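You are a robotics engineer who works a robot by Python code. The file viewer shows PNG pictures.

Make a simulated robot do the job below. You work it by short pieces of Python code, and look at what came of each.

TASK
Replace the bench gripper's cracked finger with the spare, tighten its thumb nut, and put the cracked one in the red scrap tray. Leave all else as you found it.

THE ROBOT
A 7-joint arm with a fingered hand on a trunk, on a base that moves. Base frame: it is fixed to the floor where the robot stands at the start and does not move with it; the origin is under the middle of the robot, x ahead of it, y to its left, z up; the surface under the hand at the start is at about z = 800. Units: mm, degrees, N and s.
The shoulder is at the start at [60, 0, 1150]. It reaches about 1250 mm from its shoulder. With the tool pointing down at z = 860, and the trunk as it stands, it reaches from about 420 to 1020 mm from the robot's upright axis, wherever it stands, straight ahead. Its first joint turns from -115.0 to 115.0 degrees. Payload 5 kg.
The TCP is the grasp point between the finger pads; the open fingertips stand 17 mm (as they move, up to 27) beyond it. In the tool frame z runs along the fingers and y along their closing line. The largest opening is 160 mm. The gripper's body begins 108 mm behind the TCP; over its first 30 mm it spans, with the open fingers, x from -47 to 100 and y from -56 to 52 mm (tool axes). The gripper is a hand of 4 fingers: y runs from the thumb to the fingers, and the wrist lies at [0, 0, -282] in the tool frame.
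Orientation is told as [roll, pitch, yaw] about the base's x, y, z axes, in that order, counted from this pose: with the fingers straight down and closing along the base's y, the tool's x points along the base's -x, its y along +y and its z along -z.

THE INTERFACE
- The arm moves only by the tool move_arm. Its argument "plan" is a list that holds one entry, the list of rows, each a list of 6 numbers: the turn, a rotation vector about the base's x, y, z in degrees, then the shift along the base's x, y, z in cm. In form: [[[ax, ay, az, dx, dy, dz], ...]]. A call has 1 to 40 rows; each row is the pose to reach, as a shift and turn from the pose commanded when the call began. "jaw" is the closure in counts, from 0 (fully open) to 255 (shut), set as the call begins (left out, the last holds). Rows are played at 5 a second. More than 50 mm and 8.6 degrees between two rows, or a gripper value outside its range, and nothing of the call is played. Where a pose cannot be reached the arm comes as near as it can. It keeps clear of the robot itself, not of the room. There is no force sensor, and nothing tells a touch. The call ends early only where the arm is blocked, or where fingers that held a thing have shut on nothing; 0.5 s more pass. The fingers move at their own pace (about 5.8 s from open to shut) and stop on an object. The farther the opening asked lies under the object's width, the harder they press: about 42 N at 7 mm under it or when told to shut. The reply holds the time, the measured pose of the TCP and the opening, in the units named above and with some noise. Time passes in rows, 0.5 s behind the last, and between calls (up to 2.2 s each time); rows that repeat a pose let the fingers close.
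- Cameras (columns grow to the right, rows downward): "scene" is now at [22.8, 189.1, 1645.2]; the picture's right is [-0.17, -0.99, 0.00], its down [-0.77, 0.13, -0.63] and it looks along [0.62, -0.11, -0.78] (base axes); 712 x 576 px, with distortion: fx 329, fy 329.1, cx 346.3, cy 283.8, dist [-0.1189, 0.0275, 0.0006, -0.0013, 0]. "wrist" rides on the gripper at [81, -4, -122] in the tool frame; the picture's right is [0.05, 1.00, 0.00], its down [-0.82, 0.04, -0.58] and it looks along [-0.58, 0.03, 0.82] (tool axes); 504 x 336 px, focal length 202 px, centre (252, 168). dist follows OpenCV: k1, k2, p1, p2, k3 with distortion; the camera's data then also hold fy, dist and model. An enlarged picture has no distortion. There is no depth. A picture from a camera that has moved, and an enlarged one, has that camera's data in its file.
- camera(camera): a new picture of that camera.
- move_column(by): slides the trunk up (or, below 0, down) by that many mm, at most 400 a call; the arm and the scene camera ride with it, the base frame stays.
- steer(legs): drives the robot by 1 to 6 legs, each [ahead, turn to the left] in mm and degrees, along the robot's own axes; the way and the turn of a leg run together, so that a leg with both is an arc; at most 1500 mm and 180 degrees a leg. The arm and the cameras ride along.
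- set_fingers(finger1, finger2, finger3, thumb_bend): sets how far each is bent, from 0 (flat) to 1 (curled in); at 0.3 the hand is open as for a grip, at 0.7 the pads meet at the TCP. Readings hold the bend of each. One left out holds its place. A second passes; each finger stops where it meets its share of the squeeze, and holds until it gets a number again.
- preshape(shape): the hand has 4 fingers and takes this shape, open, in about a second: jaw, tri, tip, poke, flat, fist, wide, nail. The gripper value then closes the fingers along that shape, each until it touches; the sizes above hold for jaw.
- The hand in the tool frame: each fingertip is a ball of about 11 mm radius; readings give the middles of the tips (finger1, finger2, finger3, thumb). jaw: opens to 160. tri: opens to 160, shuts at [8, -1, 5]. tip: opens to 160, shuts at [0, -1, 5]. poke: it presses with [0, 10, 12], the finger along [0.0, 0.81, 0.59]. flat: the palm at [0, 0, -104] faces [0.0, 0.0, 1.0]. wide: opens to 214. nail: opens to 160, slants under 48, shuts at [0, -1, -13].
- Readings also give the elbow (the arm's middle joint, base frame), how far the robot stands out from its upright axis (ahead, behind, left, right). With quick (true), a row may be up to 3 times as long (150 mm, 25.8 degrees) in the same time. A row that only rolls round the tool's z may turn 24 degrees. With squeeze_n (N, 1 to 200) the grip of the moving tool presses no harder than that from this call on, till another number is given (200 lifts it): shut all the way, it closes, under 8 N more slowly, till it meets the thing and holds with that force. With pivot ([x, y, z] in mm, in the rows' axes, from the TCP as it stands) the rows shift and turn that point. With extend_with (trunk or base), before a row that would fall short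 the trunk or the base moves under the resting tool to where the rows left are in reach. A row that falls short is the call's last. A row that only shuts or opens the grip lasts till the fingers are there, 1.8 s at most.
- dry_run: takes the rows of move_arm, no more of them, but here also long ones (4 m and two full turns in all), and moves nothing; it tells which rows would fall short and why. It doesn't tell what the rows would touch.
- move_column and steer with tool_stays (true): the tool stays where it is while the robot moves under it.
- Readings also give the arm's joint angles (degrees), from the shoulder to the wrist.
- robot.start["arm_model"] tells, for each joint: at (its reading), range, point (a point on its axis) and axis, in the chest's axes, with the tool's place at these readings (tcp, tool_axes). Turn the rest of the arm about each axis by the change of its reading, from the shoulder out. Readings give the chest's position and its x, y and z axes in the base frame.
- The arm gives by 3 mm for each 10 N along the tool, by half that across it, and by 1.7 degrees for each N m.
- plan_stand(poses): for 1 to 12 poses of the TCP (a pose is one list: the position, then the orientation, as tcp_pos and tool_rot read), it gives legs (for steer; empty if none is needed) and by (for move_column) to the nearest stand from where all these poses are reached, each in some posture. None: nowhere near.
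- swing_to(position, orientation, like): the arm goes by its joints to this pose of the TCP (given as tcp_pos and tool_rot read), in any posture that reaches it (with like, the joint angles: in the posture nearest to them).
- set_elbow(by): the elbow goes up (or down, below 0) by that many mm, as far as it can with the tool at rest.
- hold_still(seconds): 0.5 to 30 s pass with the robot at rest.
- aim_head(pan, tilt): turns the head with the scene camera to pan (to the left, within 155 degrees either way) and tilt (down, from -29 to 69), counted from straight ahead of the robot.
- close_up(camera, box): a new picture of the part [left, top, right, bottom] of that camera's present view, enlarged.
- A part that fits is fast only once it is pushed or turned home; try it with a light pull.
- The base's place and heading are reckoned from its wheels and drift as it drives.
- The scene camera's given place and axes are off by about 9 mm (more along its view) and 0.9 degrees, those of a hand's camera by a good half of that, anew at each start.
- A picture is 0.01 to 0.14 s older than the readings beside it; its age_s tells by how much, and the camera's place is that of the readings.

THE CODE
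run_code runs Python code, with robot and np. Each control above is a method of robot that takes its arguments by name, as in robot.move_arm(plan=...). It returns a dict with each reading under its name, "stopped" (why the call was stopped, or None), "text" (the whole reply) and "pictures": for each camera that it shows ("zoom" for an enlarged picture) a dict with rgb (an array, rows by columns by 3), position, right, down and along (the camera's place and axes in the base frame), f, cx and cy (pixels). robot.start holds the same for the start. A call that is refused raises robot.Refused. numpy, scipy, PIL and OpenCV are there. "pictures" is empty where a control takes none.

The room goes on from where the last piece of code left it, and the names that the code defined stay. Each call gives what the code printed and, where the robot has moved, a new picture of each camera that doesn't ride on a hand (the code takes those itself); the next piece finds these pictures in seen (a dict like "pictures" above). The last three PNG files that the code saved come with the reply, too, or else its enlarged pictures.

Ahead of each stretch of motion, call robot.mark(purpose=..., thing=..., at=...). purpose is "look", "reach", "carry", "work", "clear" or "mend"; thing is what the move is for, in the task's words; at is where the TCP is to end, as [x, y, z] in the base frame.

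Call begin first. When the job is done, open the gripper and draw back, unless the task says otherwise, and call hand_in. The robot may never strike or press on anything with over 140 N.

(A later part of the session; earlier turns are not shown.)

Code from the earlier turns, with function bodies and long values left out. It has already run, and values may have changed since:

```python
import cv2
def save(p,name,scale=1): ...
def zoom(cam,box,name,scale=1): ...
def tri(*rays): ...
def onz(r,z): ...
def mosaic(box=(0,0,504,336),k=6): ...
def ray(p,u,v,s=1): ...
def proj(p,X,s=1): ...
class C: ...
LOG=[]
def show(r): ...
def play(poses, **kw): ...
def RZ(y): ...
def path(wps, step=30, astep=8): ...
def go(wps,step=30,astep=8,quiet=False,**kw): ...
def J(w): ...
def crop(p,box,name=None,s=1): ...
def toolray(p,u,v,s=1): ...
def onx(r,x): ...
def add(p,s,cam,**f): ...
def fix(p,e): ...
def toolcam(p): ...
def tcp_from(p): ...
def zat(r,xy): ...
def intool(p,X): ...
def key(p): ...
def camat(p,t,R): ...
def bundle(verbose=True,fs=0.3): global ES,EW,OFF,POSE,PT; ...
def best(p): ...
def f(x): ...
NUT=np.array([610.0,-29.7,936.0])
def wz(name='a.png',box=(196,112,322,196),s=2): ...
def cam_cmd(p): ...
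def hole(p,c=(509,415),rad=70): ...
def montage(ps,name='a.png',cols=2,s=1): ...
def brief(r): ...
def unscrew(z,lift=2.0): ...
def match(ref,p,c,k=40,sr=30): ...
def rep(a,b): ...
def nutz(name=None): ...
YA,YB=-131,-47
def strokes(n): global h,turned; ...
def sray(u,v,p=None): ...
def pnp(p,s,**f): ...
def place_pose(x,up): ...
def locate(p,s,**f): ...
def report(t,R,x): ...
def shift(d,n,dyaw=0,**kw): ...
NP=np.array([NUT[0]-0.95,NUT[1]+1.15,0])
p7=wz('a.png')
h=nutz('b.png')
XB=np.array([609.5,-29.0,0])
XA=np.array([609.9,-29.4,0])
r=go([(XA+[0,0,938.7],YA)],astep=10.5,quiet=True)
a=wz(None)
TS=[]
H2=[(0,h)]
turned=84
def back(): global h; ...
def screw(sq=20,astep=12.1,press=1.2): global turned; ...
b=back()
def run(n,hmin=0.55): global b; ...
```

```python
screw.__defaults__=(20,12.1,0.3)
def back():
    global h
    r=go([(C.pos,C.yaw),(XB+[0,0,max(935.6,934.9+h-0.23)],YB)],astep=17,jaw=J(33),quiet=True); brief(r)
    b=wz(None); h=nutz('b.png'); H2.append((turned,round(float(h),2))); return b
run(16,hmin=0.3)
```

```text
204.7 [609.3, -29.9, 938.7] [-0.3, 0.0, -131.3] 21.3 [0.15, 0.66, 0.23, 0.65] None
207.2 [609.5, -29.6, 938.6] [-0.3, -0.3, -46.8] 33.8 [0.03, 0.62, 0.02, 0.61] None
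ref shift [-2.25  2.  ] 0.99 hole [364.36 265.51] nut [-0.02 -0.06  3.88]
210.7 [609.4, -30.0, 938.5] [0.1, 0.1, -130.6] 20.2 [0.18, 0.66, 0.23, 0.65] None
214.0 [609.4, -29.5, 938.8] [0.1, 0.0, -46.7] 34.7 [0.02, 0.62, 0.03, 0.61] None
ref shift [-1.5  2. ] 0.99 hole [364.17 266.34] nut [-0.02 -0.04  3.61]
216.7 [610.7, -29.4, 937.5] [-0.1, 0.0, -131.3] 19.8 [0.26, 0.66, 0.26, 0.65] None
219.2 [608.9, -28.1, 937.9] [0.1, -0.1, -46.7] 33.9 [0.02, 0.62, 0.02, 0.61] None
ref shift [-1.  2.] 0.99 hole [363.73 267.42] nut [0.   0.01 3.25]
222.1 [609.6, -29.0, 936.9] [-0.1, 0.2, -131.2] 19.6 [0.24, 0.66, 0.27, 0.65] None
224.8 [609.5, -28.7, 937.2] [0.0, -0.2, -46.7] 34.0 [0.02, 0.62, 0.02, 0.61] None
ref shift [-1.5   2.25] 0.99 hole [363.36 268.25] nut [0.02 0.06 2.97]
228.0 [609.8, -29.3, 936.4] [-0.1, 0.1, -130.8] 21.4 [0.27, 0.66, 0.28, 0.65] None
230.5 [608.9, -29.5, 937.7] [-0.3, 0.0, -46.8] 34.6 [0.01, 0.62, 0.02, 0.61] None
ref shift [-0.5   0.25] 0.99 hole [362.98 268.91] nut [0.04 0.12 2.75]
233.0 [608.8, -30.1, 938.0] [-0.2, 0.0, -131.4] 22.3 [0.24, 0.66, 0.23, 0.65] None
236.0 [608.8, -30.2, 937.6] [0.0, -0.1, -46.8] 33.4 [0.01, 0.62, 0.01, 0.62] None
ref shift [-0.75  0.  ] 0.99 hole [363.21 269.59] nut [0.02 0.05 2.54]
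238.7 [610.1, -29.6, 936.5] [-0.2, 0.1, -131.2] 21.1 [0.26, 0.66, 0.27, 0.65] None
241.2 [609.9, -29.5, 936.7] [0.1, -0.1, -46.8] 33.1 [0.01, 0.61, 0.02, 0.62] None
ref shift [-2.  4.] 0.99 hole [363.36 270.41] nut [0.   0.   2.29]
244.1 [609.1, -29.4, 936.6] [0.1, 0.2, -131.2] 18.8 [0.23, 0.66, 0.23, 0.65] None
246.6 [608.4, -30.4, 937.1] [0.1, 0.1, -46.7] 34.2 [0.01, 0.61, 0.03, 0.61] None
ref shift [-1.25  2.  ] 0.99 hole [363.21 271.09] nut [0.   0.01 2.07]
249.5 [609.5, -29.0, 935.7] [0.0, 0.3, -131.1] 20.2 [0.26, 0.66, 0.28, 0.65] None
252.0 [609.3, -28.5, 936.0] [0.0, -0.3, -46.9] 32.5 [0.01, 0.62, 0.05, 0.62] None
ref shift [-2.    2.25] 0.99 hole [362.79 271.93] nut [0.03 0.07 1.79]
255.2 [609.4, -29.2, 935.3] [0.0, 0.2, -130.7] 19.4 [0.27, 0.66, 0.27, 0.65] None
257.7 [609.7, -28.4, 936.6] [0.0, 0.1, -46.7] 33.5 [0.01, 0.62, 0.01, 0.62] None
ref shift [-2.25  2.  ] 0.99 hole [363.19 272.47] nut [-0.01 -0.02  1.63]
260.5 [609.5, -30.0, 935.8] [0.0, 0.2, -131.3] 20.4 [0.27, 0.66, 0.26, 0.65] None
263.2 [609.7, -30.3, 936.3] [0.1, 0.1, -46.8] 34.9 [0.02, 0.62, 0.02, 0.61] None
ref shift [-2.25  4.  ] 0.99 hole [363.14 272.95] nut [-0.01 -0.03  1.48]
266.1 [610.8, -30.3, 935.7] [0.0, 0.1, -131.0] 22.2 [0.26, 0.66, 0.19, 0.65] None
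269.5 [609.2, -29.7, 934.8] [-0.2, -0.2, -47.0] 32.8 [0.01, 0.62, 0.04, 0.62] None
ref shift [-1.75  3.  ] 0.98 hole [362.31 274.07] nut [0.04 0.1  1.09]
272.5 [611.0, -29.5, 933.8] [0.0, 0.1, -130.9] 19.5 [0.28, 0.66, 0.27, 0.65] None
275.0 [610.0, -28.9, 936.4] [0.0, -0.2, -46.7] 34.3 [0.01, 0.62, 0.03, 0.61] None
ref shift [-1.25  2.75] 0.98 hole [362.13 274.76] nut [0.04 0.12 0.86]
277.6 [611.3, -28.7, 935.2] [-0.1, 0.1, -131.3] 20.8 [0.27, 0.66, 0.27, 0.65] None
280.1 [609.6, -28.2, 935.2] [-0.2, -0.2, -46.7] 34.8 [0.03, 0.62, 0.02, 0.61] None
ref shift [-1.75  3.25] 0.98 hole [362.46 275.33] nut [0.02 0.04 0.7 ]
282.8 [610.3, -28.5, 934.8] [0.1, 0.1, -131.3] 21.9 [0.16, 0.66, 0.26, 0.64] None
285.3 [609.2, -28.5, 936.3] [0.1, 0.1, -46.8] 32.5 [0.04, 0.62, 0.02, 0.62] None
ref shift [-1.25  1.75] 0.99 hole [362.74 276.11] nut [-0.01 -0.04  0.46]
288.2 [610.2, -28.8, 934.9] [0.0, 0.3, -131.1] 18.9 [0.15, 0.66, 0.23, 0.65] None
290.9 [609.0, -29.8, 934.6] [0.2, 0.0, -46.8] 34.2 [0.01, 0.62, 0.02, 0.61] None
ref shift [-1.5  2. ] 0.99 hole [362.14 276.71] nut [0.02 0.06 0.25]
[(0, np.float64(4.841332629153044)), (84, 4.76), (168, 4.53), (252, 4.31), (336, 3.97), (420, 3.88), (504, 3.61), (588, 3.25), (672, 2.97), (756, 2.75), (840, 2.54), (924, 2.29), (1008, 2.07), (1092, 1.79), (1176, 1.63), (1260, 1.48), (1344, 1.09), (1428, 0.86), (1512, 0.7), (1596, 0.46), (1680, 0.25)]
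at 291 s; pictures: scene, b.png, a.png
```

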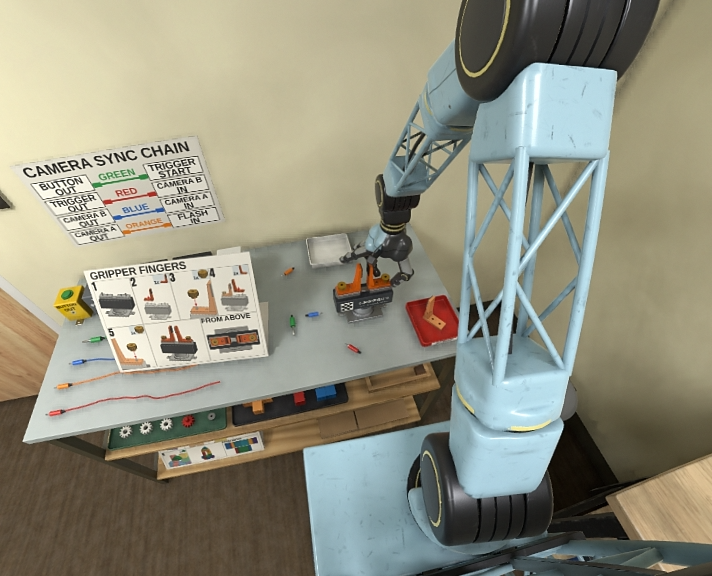

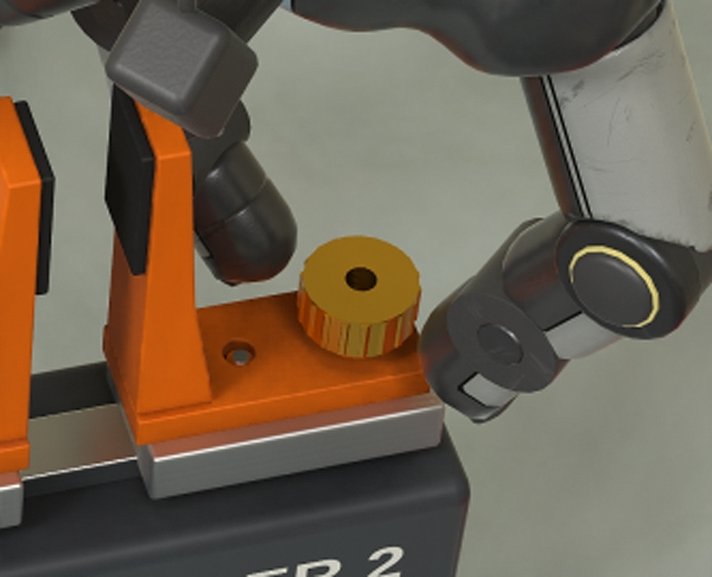

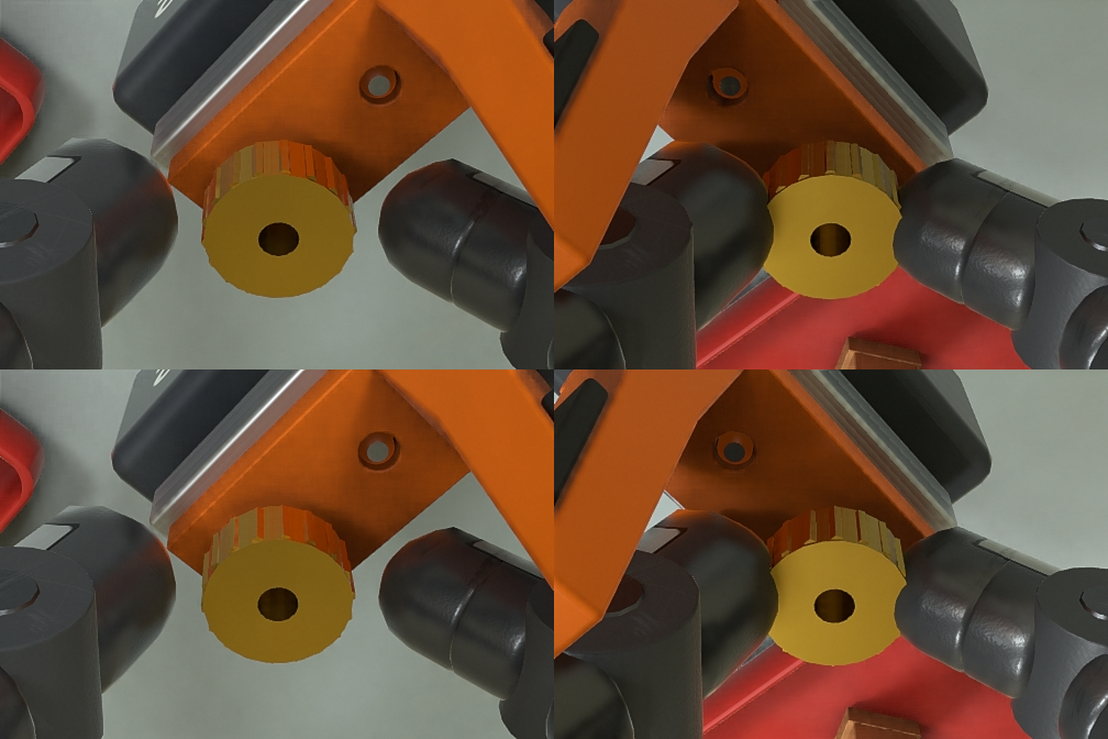

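```python
def ribs(p):
    # unwrap the knurl's near side against angle, in the tool frame
    q=toolcam(p); hc=hole(p); c=onx(ray(q,*hc,2),0)
    th=np.radians(np.arange(-55,55.01,.125)); zs=np.linspace(-1,12,60)
    X=np.stack(np.broadcast_arrays(c[0]+12.2*np.cos(th)[None],c[1]+12.2*np.sin(th)[None],c[2]+zs[:,None]),-1)
    uv=proj(q,X).astype(np.float32); im=cv2.remap(p['rgb'],uv[...,0],uv[...,1],cv2.INTER_CUBIC)[::-1].copy()
    im=np.clip(im*1.3,0,255).astype(np.uint8); im[:6,40::80]=255; return {'rgb':im}
b0=b; a=screw(sq=30,astep=8.4,press=0); TS.append((b0,a))
montage([ribs(x) for p in TS[-2:] for x in p],'a.png',cols=1,s=1.3); montage([b0,a],'b.png',s=1.3)
```

```text
294.4 [609.2, -28.3, 933.7] [0.1, 0.2, -131.3] 19.5 [0.28, 0.66, 0.27, 0.65] None
at 294 s; pictures: scene, a.png, b.png
```

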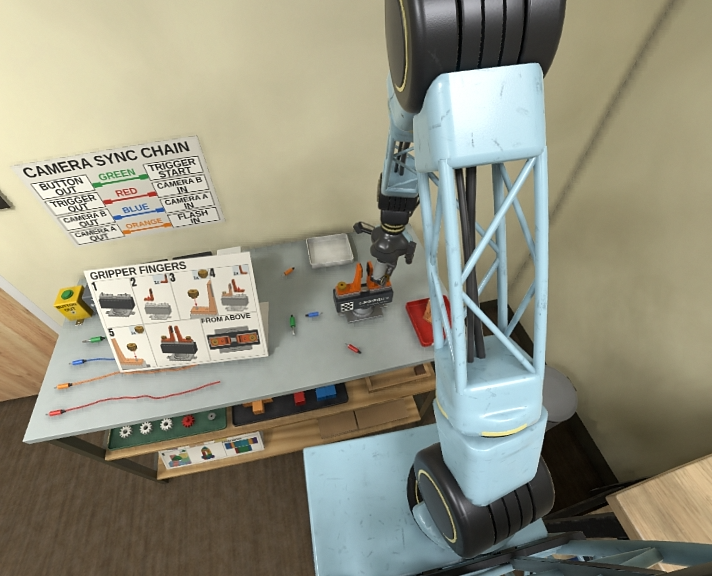

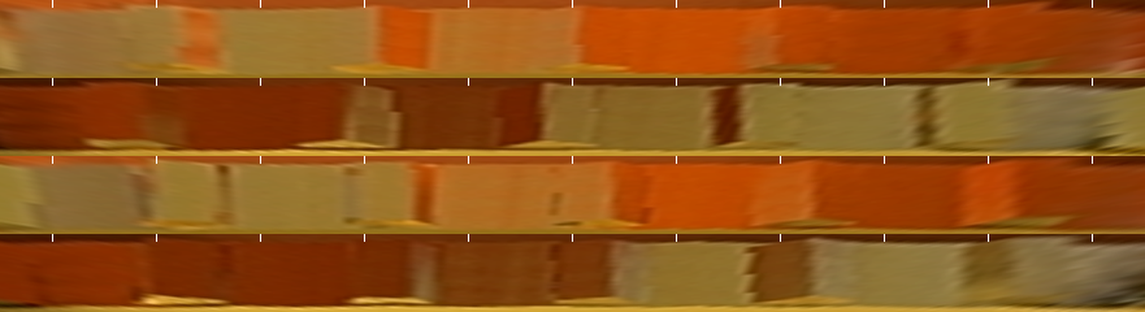

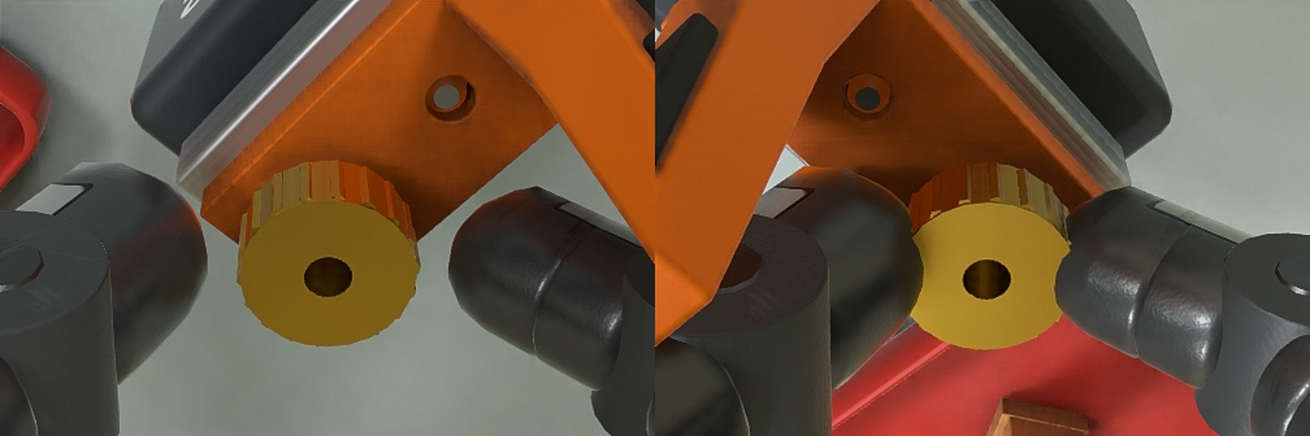

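```python
b=back()
r=go([(C.pos,YB)],jaw=J(12),squeeze_n=40,quiet=True); brief(r); seq=[b,wz(None)]
def step_to(y):
    f=(YB-y)/(YB-YA); r=go([(XB*(1-f)+XA*f+[0,0,935.6],y)],astep=5,quiet=True); brief(r); seq.append(wz(None))
step_to(YB-14); step_to(YB-28)
montage([ribs(x) for x in seq],'a.png',cols=1,s=1.3); montage(seq[-2:],'c.png',s=1.3)
```

```text
296.9 [609.3, -28.4, 934.9] [-0.1, -0.2, -46.6] 34.5 [0.01, 0.62, 0.02, 0.61] None
ref shift [-2.    2.25] 0.99 hole [362.05 277.69] nut [ 0.02  0.05 -0.07]
298.8 [609.3, -29.3, 933.2] [0.0, -0.2, -47.0] 21.2 [0.25, 0.66, 0.25, 0.65] None
300.3 [609.4, -29.2, 933.5] [0.2, 0.1, -61.1] 21.1 [0.27, 0.66, 0.27, 0.65] None
301.6 [609.5, -29.2, 933.6] [0.1, 0.0, -75.0] 21.1 [0.27, 0.66, 0.27, 0.65] None
at 302 s; pictures: scene, b.png, a.png, c.png
```

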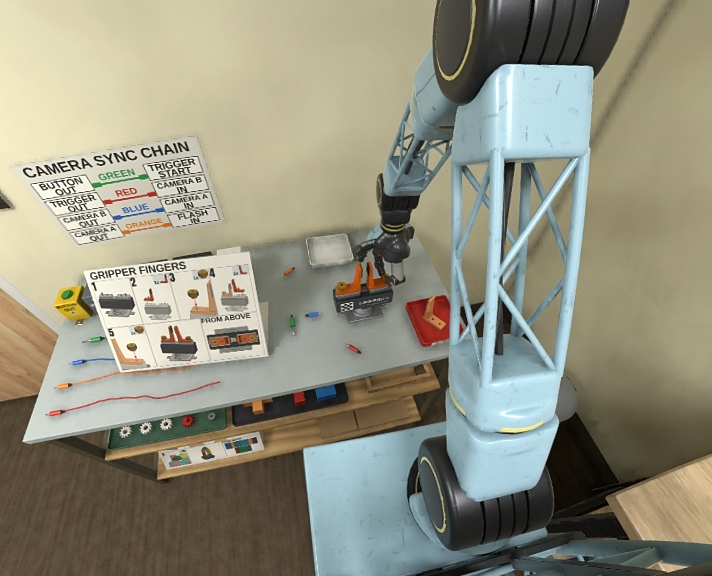

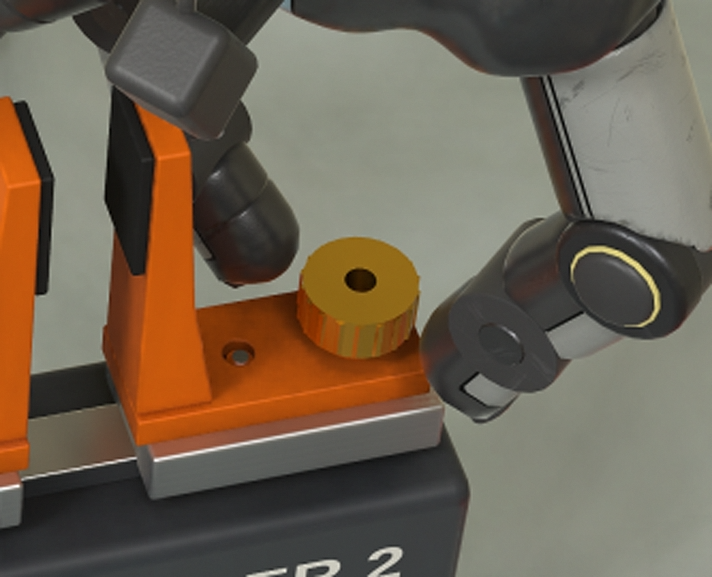

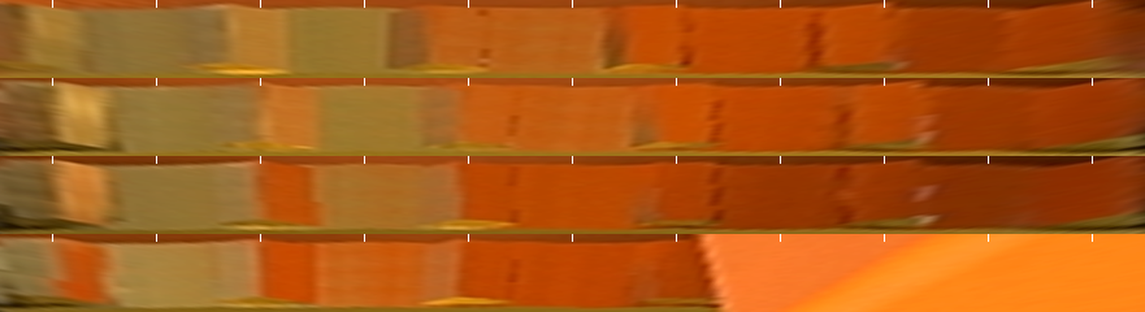

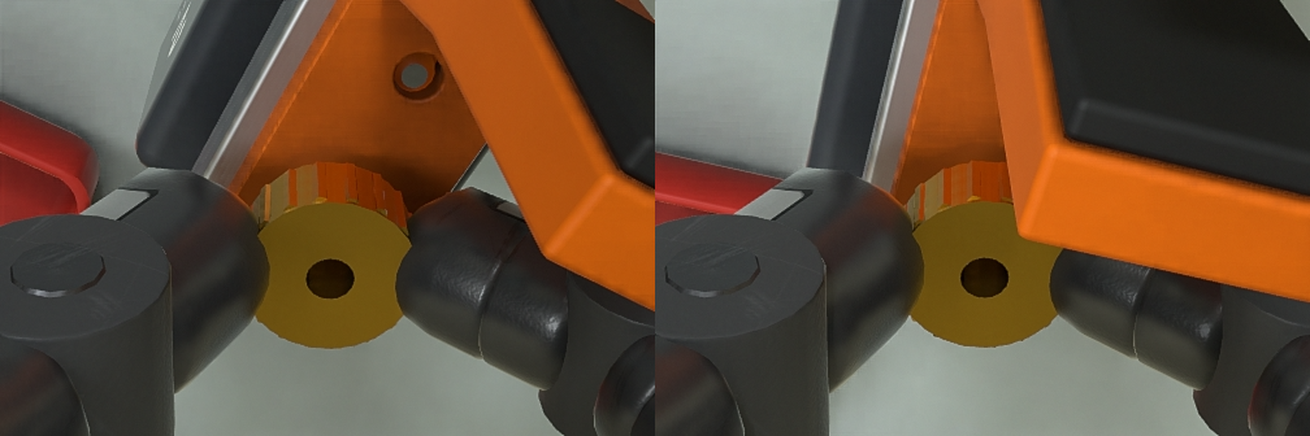

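```python
step_to(-105)
montage([ribs(x) for x in seq[1:]],'a.png',cols=1,s=1.3); montage(seq[-2:],'c.png',s=1.3)
```

```text
303.0 [609.6, -29.3, 933.5] [0.1, -0.1, -104.8] 21.0 [0.27, 0.66, 0.27, 0.65] None
at 303 s; pictures: scene, a.png, c.png
```

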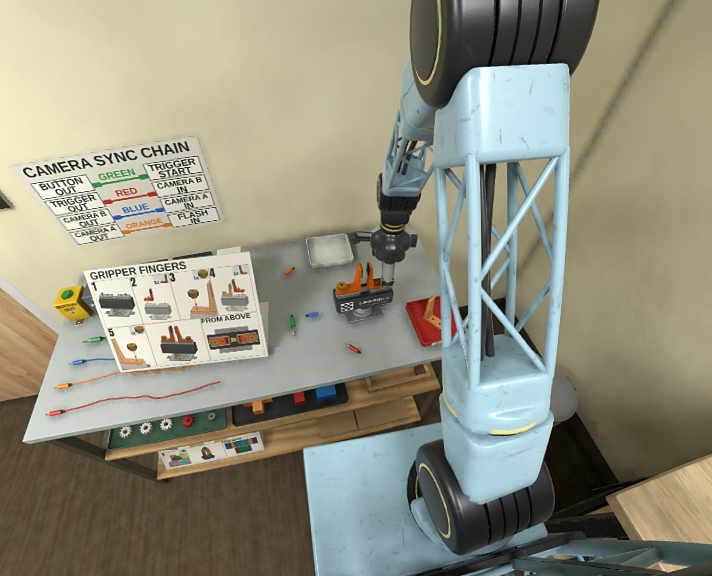

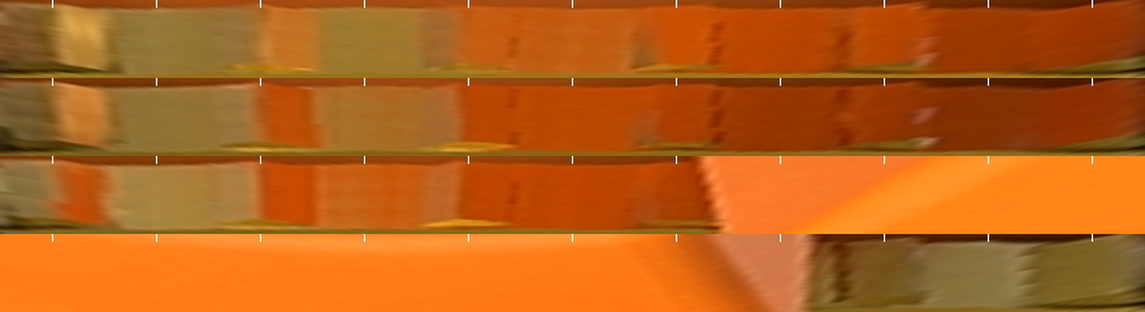

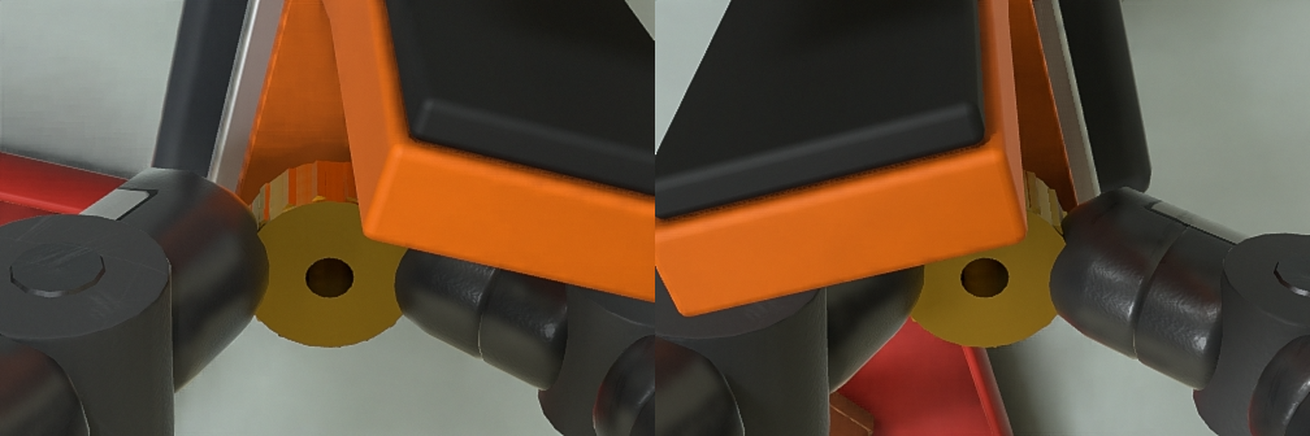

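```python
step_to(-118); print(tcp_from(seq[-1]))
if LOG[-1][2]['tool_rot'][2]<-117.0: step_to(-131)
for x in seq: print(tcp_from(x)[1],hole(x))
montage([ribs(x) for x in seq[1:]],'a.png',cols=1,s=1.3); montage(seq[-2:],'c.png',s=1.3)
```

```text
303.9 [609.7, -29.2, 933.4] [0.1, -0.3, -117.7] 21.0 [0.27, 0.66, 0.27, 0.65] None
(array([608.18, -29.1 , 933.52]), array([   0.04,   -0.02, -117.76]))
304.8 [609.6, -29.4, 933.4] [-0.1, 0.1, -130.8] 21.0 [0.27, 0.66, 0.27, 0.65] None
[ -0.07  -0.18 -46.75] [508.79 424.52]
[ -0.02  -0.14 -47.14] [508.44 430.02]
[  0.15   0.21 -61.13] [507.56 429.13]
[  0.07   0.13 -75.02] [506.73 427.46]
[   0.22   -0.01 -104.92] [506.9  427.44]
[   0.04   -0.02 -117.76] [506.78 428.97]
[  -0.12    0.08 -130.81] [507.13 425.83]
at 305 s; pictures: scene, a.png, c.png
```

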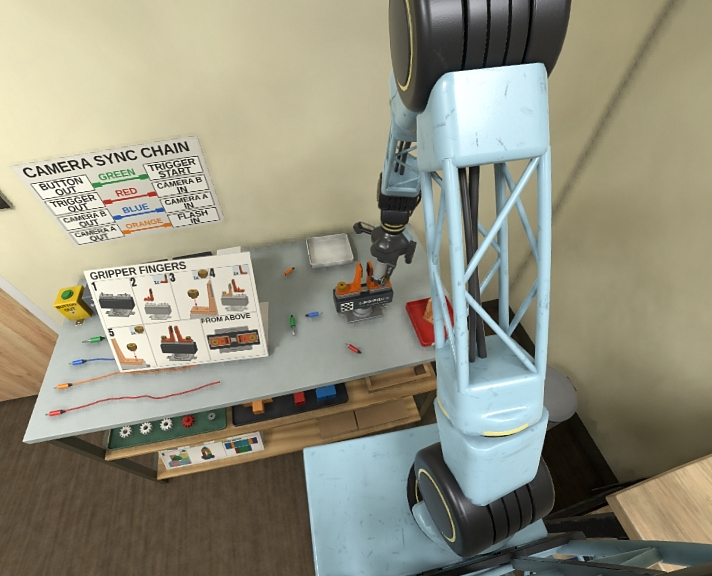

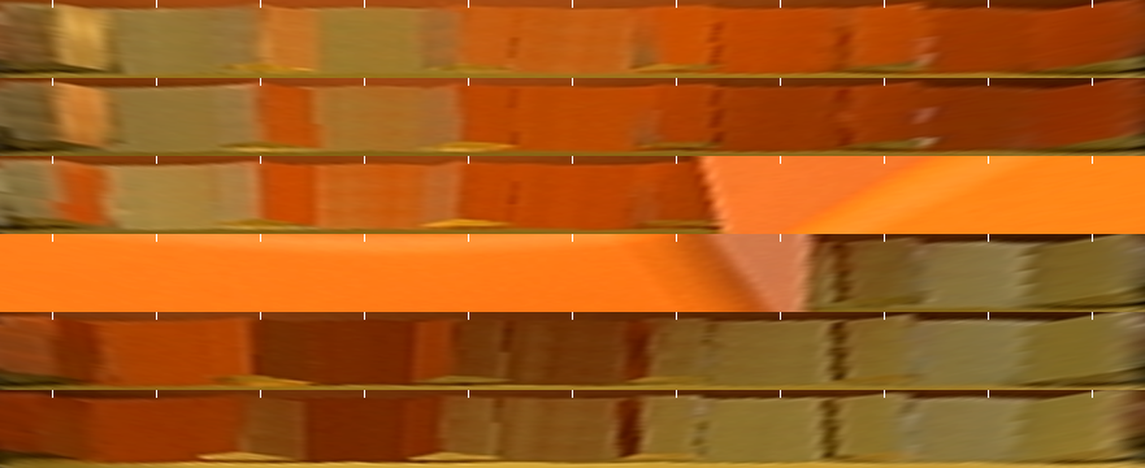

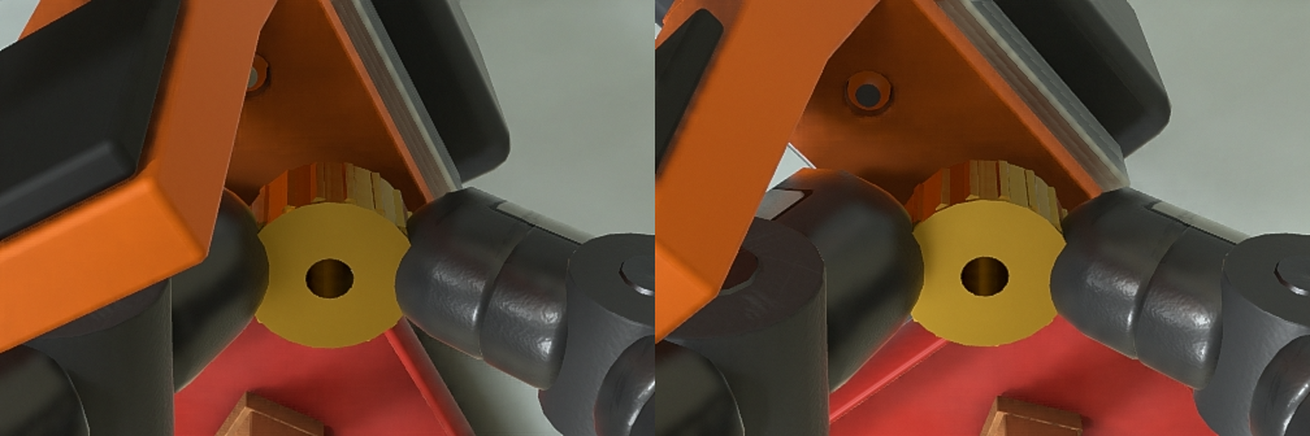

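```python
turned+=84; b=back()
r=go([(C.pos,YB)],jaw=J(12),squeeze_n=40,quiet=True); brief(r); seq=[b,wz(None)]
step_to(YB-10); step_to(YB-20)
for x in seq: print(tcp_from(x)[1],hole(x))
montage([ribs(x) for x in seq],'a.png',cols=1,s=1.3); montage(seq[-2:],'c.png',s=1.3)
```

```text
308.0 [609.3, -29.2, 933.7] [-0.1, -0.3, -46.9] 34.6 [0.02, 0.62, 0.02, 0.61] None
ref shift [-1.25  2.75] 0.98 hole [361.88 277.9 ] nut [ 0.03  0.08 -0.14]
309.3 [608.2, -28.2, 934.7] [0.0, -0.3, -46.6] 22.5 [0.14, 0.66, 0.15, 0.64] None
310.2 [608.6, -28.7, 934.8] [0.0, 0.1, -56.8] 22.4 [0.25, 0.66, 0.26, 0.65] None
311.4 [609.6, -28.6, 934.5] [0.2, 0.0, -66.8] 22.2 [0.26, 0.67, 0.27, 0.65] None
[ -0.17  -0.14 -46.96] [508.49 424.69]
[ -0.15  -0.16 -46.77] [507.26 437.44]
[  0.09   0.15 -56.86] [508.01 431.7 ]
[  0.21   0.06 -66.9 ] [506.82 425.35]
at 311 s; pictures: scene, b.png, a.png, c.png
```

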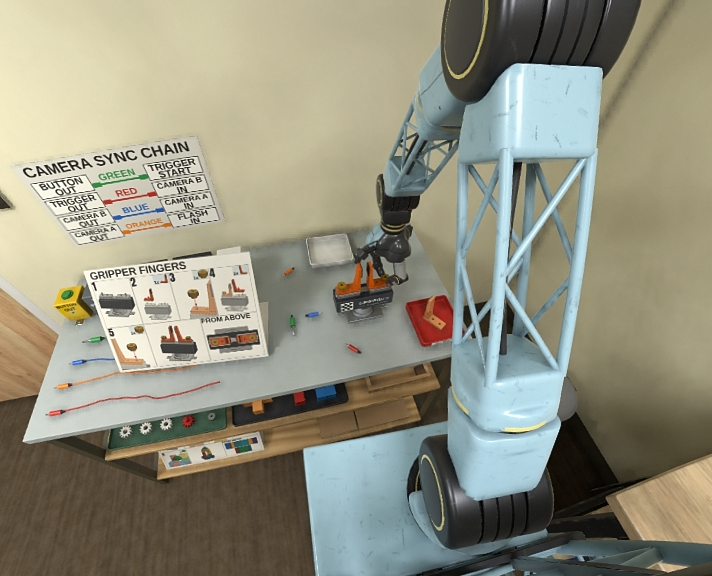

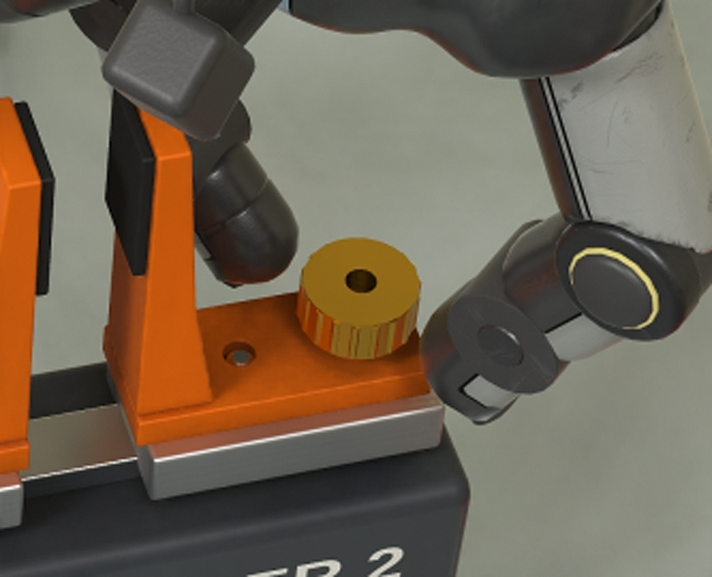

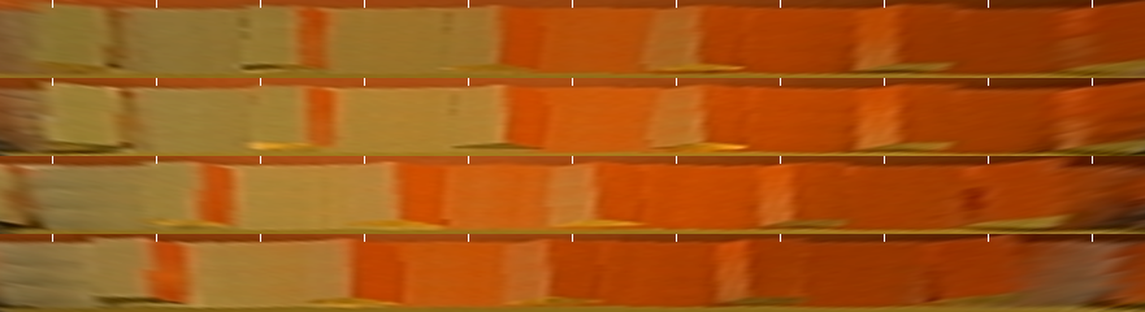

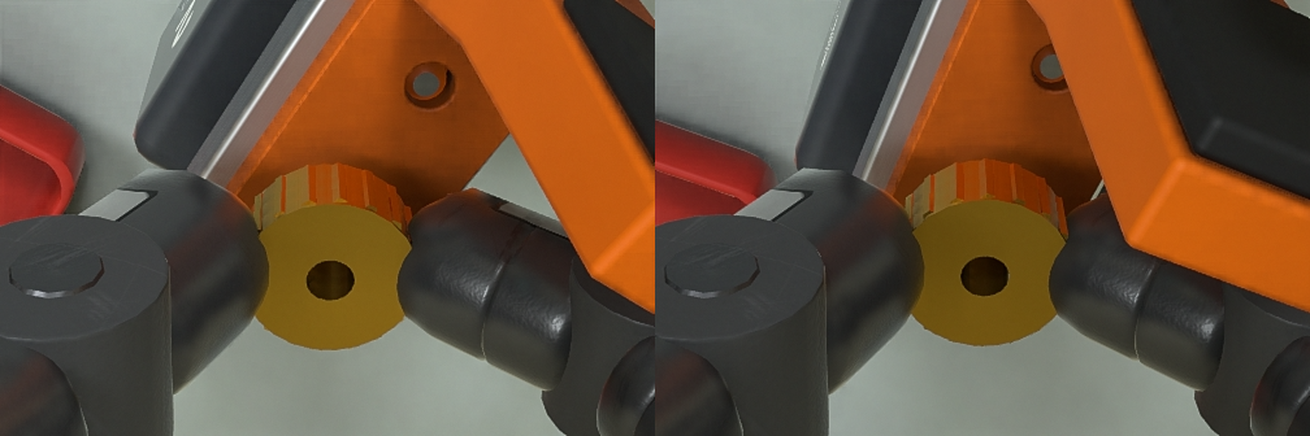

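```python
step_to(YB-30)
print(tcp_from(seq[-1])[1])
montage([ribs(x) for x in seq[1:]],'a.png',cols=1,s=1.3); montage(seq[-2:],'c.png',s=1.3)
```

```text
312.3 [609.6, -28.3, 934.5] [0.0, -0.1, -76.7] 22.2 [0.26, 0.67, 0.27, 0.65] None
[ -0.01  -0.07 -76.83]
at 312 s; pictures: scene, a.png, c.png
```

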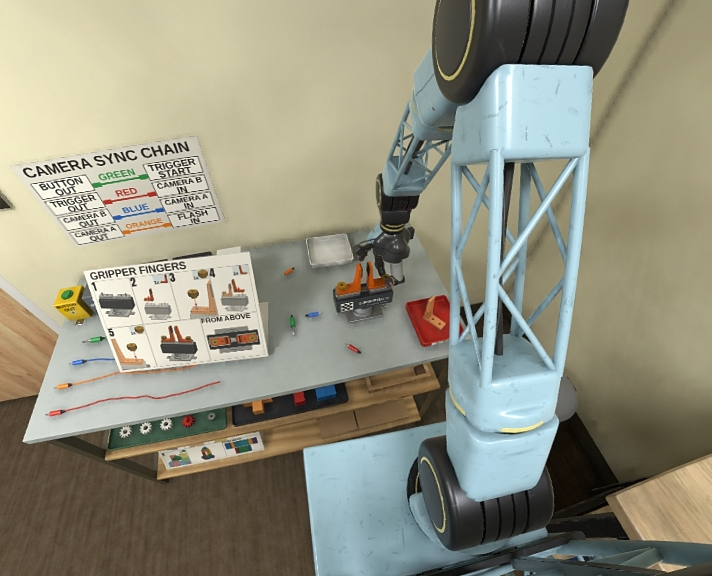

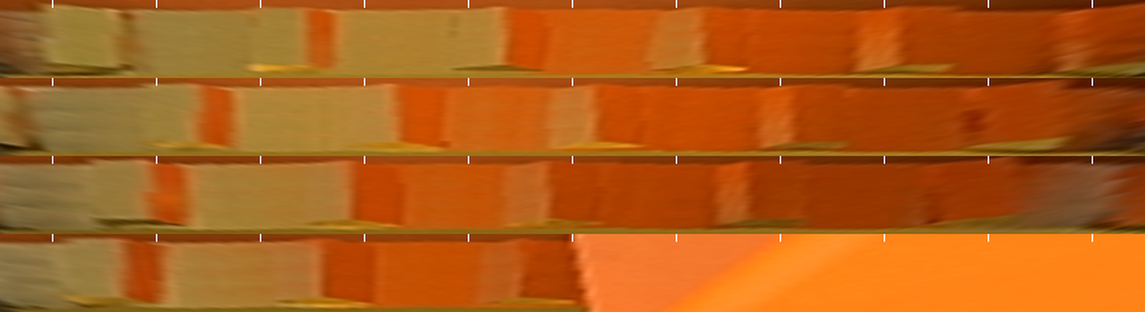

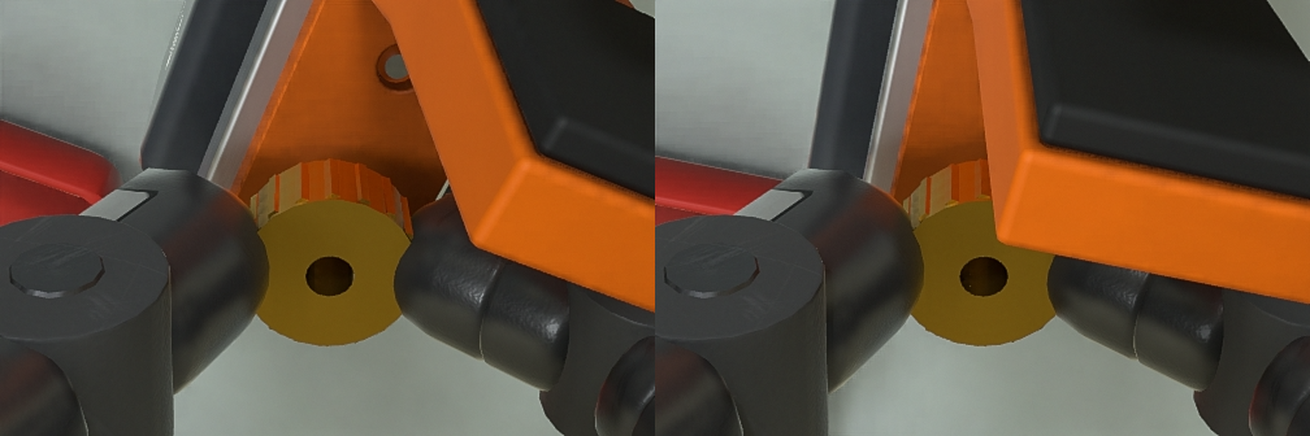

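```python
def rim(p):
    q=toolcam(p); hc=hole(p); c=onx(ray(q,*hc,2),0)
    th=np.radians(np.arange(125,235.01,.125)); rs=np.linspace(11,13.6,60)
    X=np.stack(np.broadcast_arrays(c[0]+rs[:,None]*np.cos(th)[None],c[1]+rs[:,None]*np.sin(th)[None],c[2]),-1)
    uv=proj(q,X).astype(np.float32); im=cv2.remap(p['rgb'],uv[...,0],uv[...,1],cv2.INTER_CUBIC).copy()
    im=np.clip(im*1.3,0,255).astype(np.uint8); im[:6,40::80]=255; return {'rgb':im}
step_to(-92); step_to(-107)
for x in seq[-3:]: print(tcp_from(x)[1])
montage([ribs(x) for x in seq[-4:]]+[rim(x) for x in seq[-4:]],'a.png',cols=1,s=1.3); montage(seq[-2:],'c.png',s=1.3)
```

```text
313.4 [609.7, -28.5, 934.6] [0.0, -0.2, -91.7] 22.2 [0.26, 0.67, 0.27, 0.65] None
314.3 [609.7, -28.5, 934.8] [-0.2, 0.0, -106.4] 22.2 [0.26, 0.67, 0.27, 0.65] None
[ -0.01  -0.07 -76.83]
[  0.01  -0.14 -91.85]
[  -0.18    0.11 -106.48]
at 314 s; pictures: scene, a.png, c.png
```

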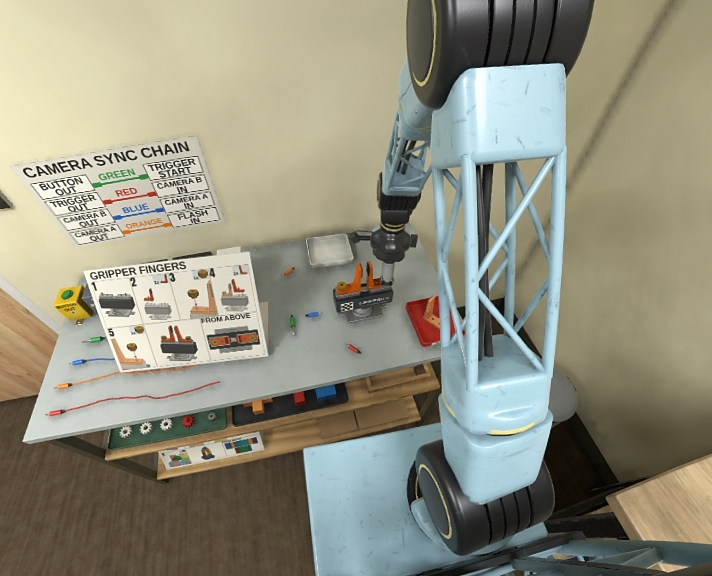

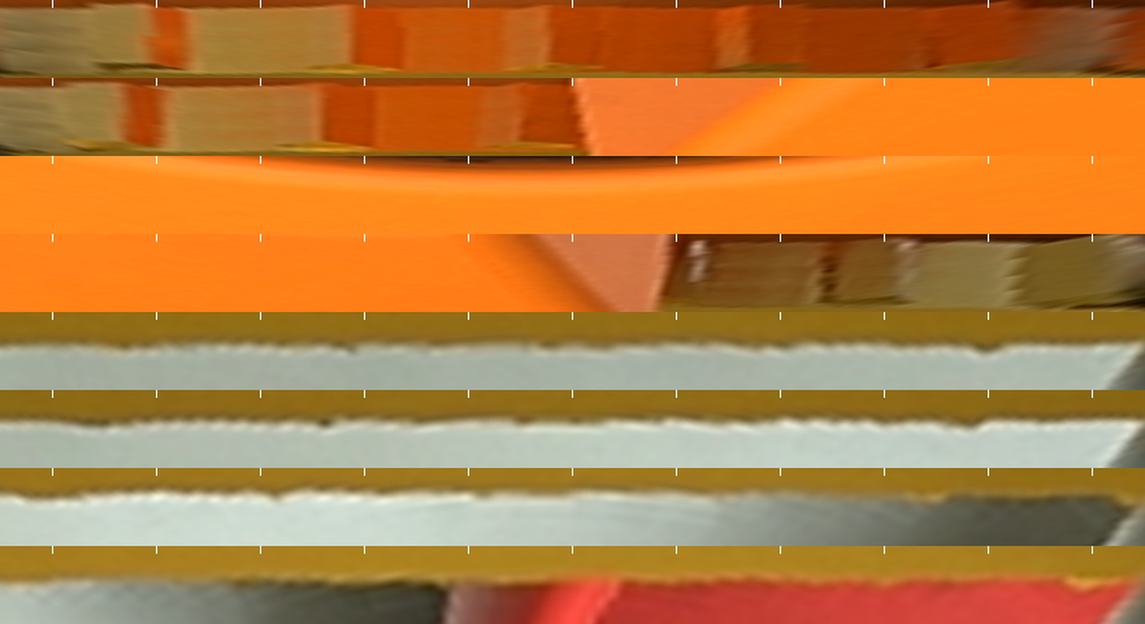

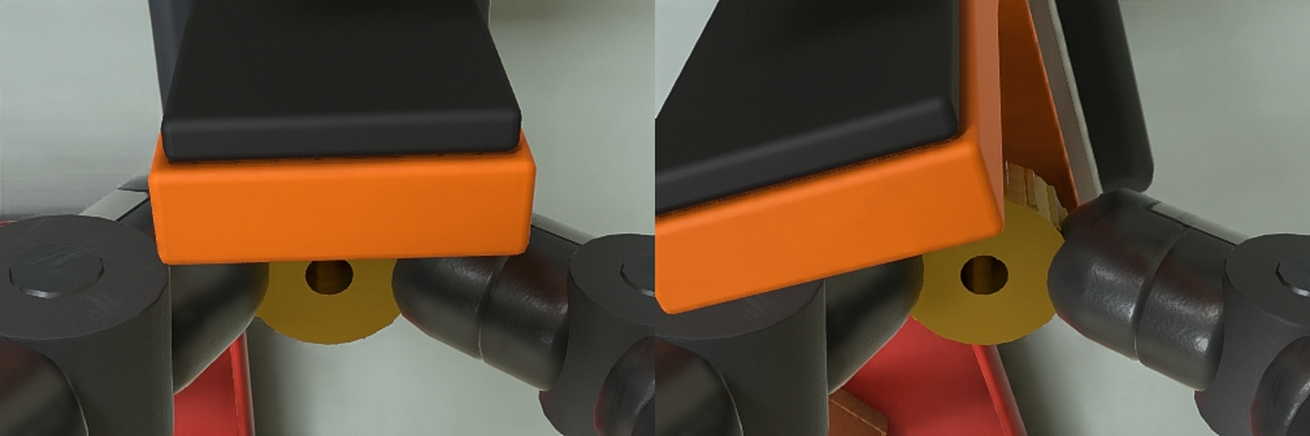

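```python
step_to(-119); step_to(-131)
for x in seq[-3:]: print(tcp_from(x)[1],hole(x))
montage([ribs(x) for x in seq[-3:]],'a.png',cols=1,s=1.3); montage(seq[-2:],'c.png',s=1.3)
```

```text
315.2 [610.6, -25.9, 935.8] [0.2, 0.3, -118.4] 22.1 [0.26, 0.67, 0.27, 0.65] None
316.0 [612.4, -25.6, 935.3] [-0.2, 0.4, -130.2] 22.0 [0.26, 0.67, 0.27, 0.65] None
[  -0.18    0.11 -106.48] [506.35 423.53]
[   0.12    0.47 -118.53] [505.99 444.31]
[  -0.2     0.52 -130.24] [505.78 455.71]
at 316 s; pictures: scene, a.png, c.png
```

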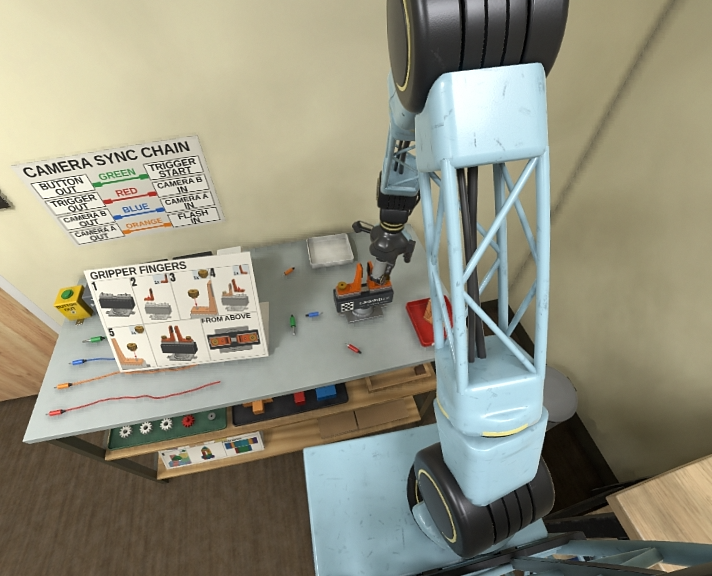

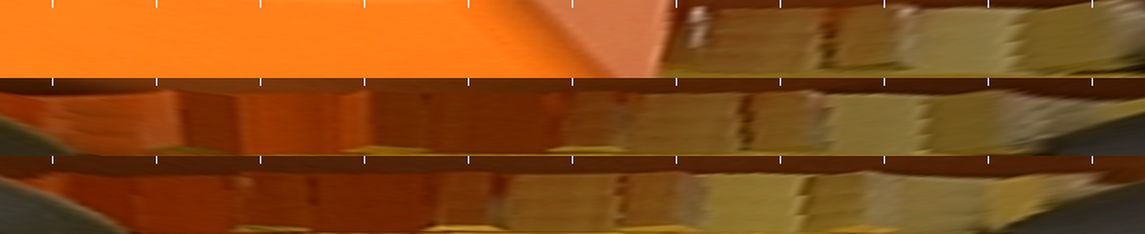

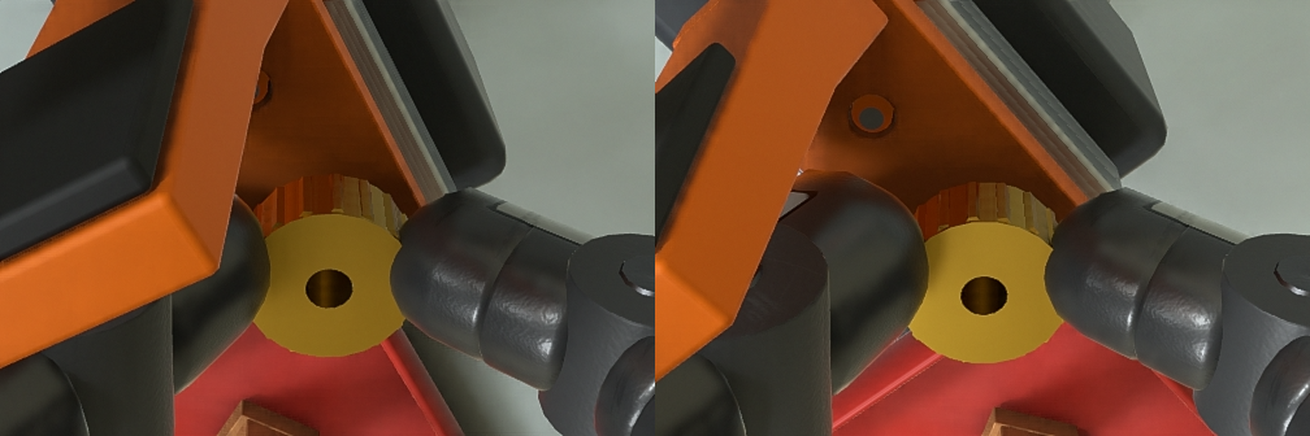

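```python
robot.mark(purpose='clear',thing='thumb nut',at=[615,-60,1090])
r=go([(C.pos,C.yaw),((610,-29.7,960),-124,12)],jaw=J(44))
r=go([((611,-36,1025),-105,24),((615,-60,1090),-70,20)],jaw=0)
f1=zoom('scene',[330,255,400,325],'a.png',1.5)
f2=zoom('scene',[270,215,480,370],'b.png',1.5)
M20=mosaic((168,0,420,168),k=4); save(M20,'c.png')
nutz()
```

```text
{'t': 319.0, 'stopped': None, 'tcp_pos': [611.1, -29.1, 958.2], 'tool_rot': [0.0, 0.2, -124.3], 'grip_width': 44.0, 'bend': [0.01, 0.59, 0.02, 0.59], 'fingertips': [[29.4, 125.3, -15.6], [0.6, 32.4, 6.7], [-29.5, 123.8, -15.4], [0.3, -35.1, 4.1]], 'joint angles': [-10.2, 24.9, -15.9, 119.7, 11.5, 36.7, 20.7]}
{'t': 321.0, 'stopped': None, 'tcp_pos': [615.2, -59.9, 1088.7], 'tool_rot': [0.2, 0.2, -70.0], 'grip_width': 159.5, 'bend': [0.01, 0.3, 0.02, 0.31], 'fingertips': [[29.4, 125.3, -15.6], [-0.3, 90.2, 6.6], [-29.5, 123.8, -15.4], [-0.2, -91.8, 3.9]], 'joint angles': [-0.1, 14.8, -7.4, 113.4, 2.6, 51.9, -28.7]}
ref shift [-1.5   2.25] 0.98 hole [362.  277.9] nut [ 0.02  0.06 -0.14]
at 321 s; pictures: scene, a.png, b.png, c.png
```

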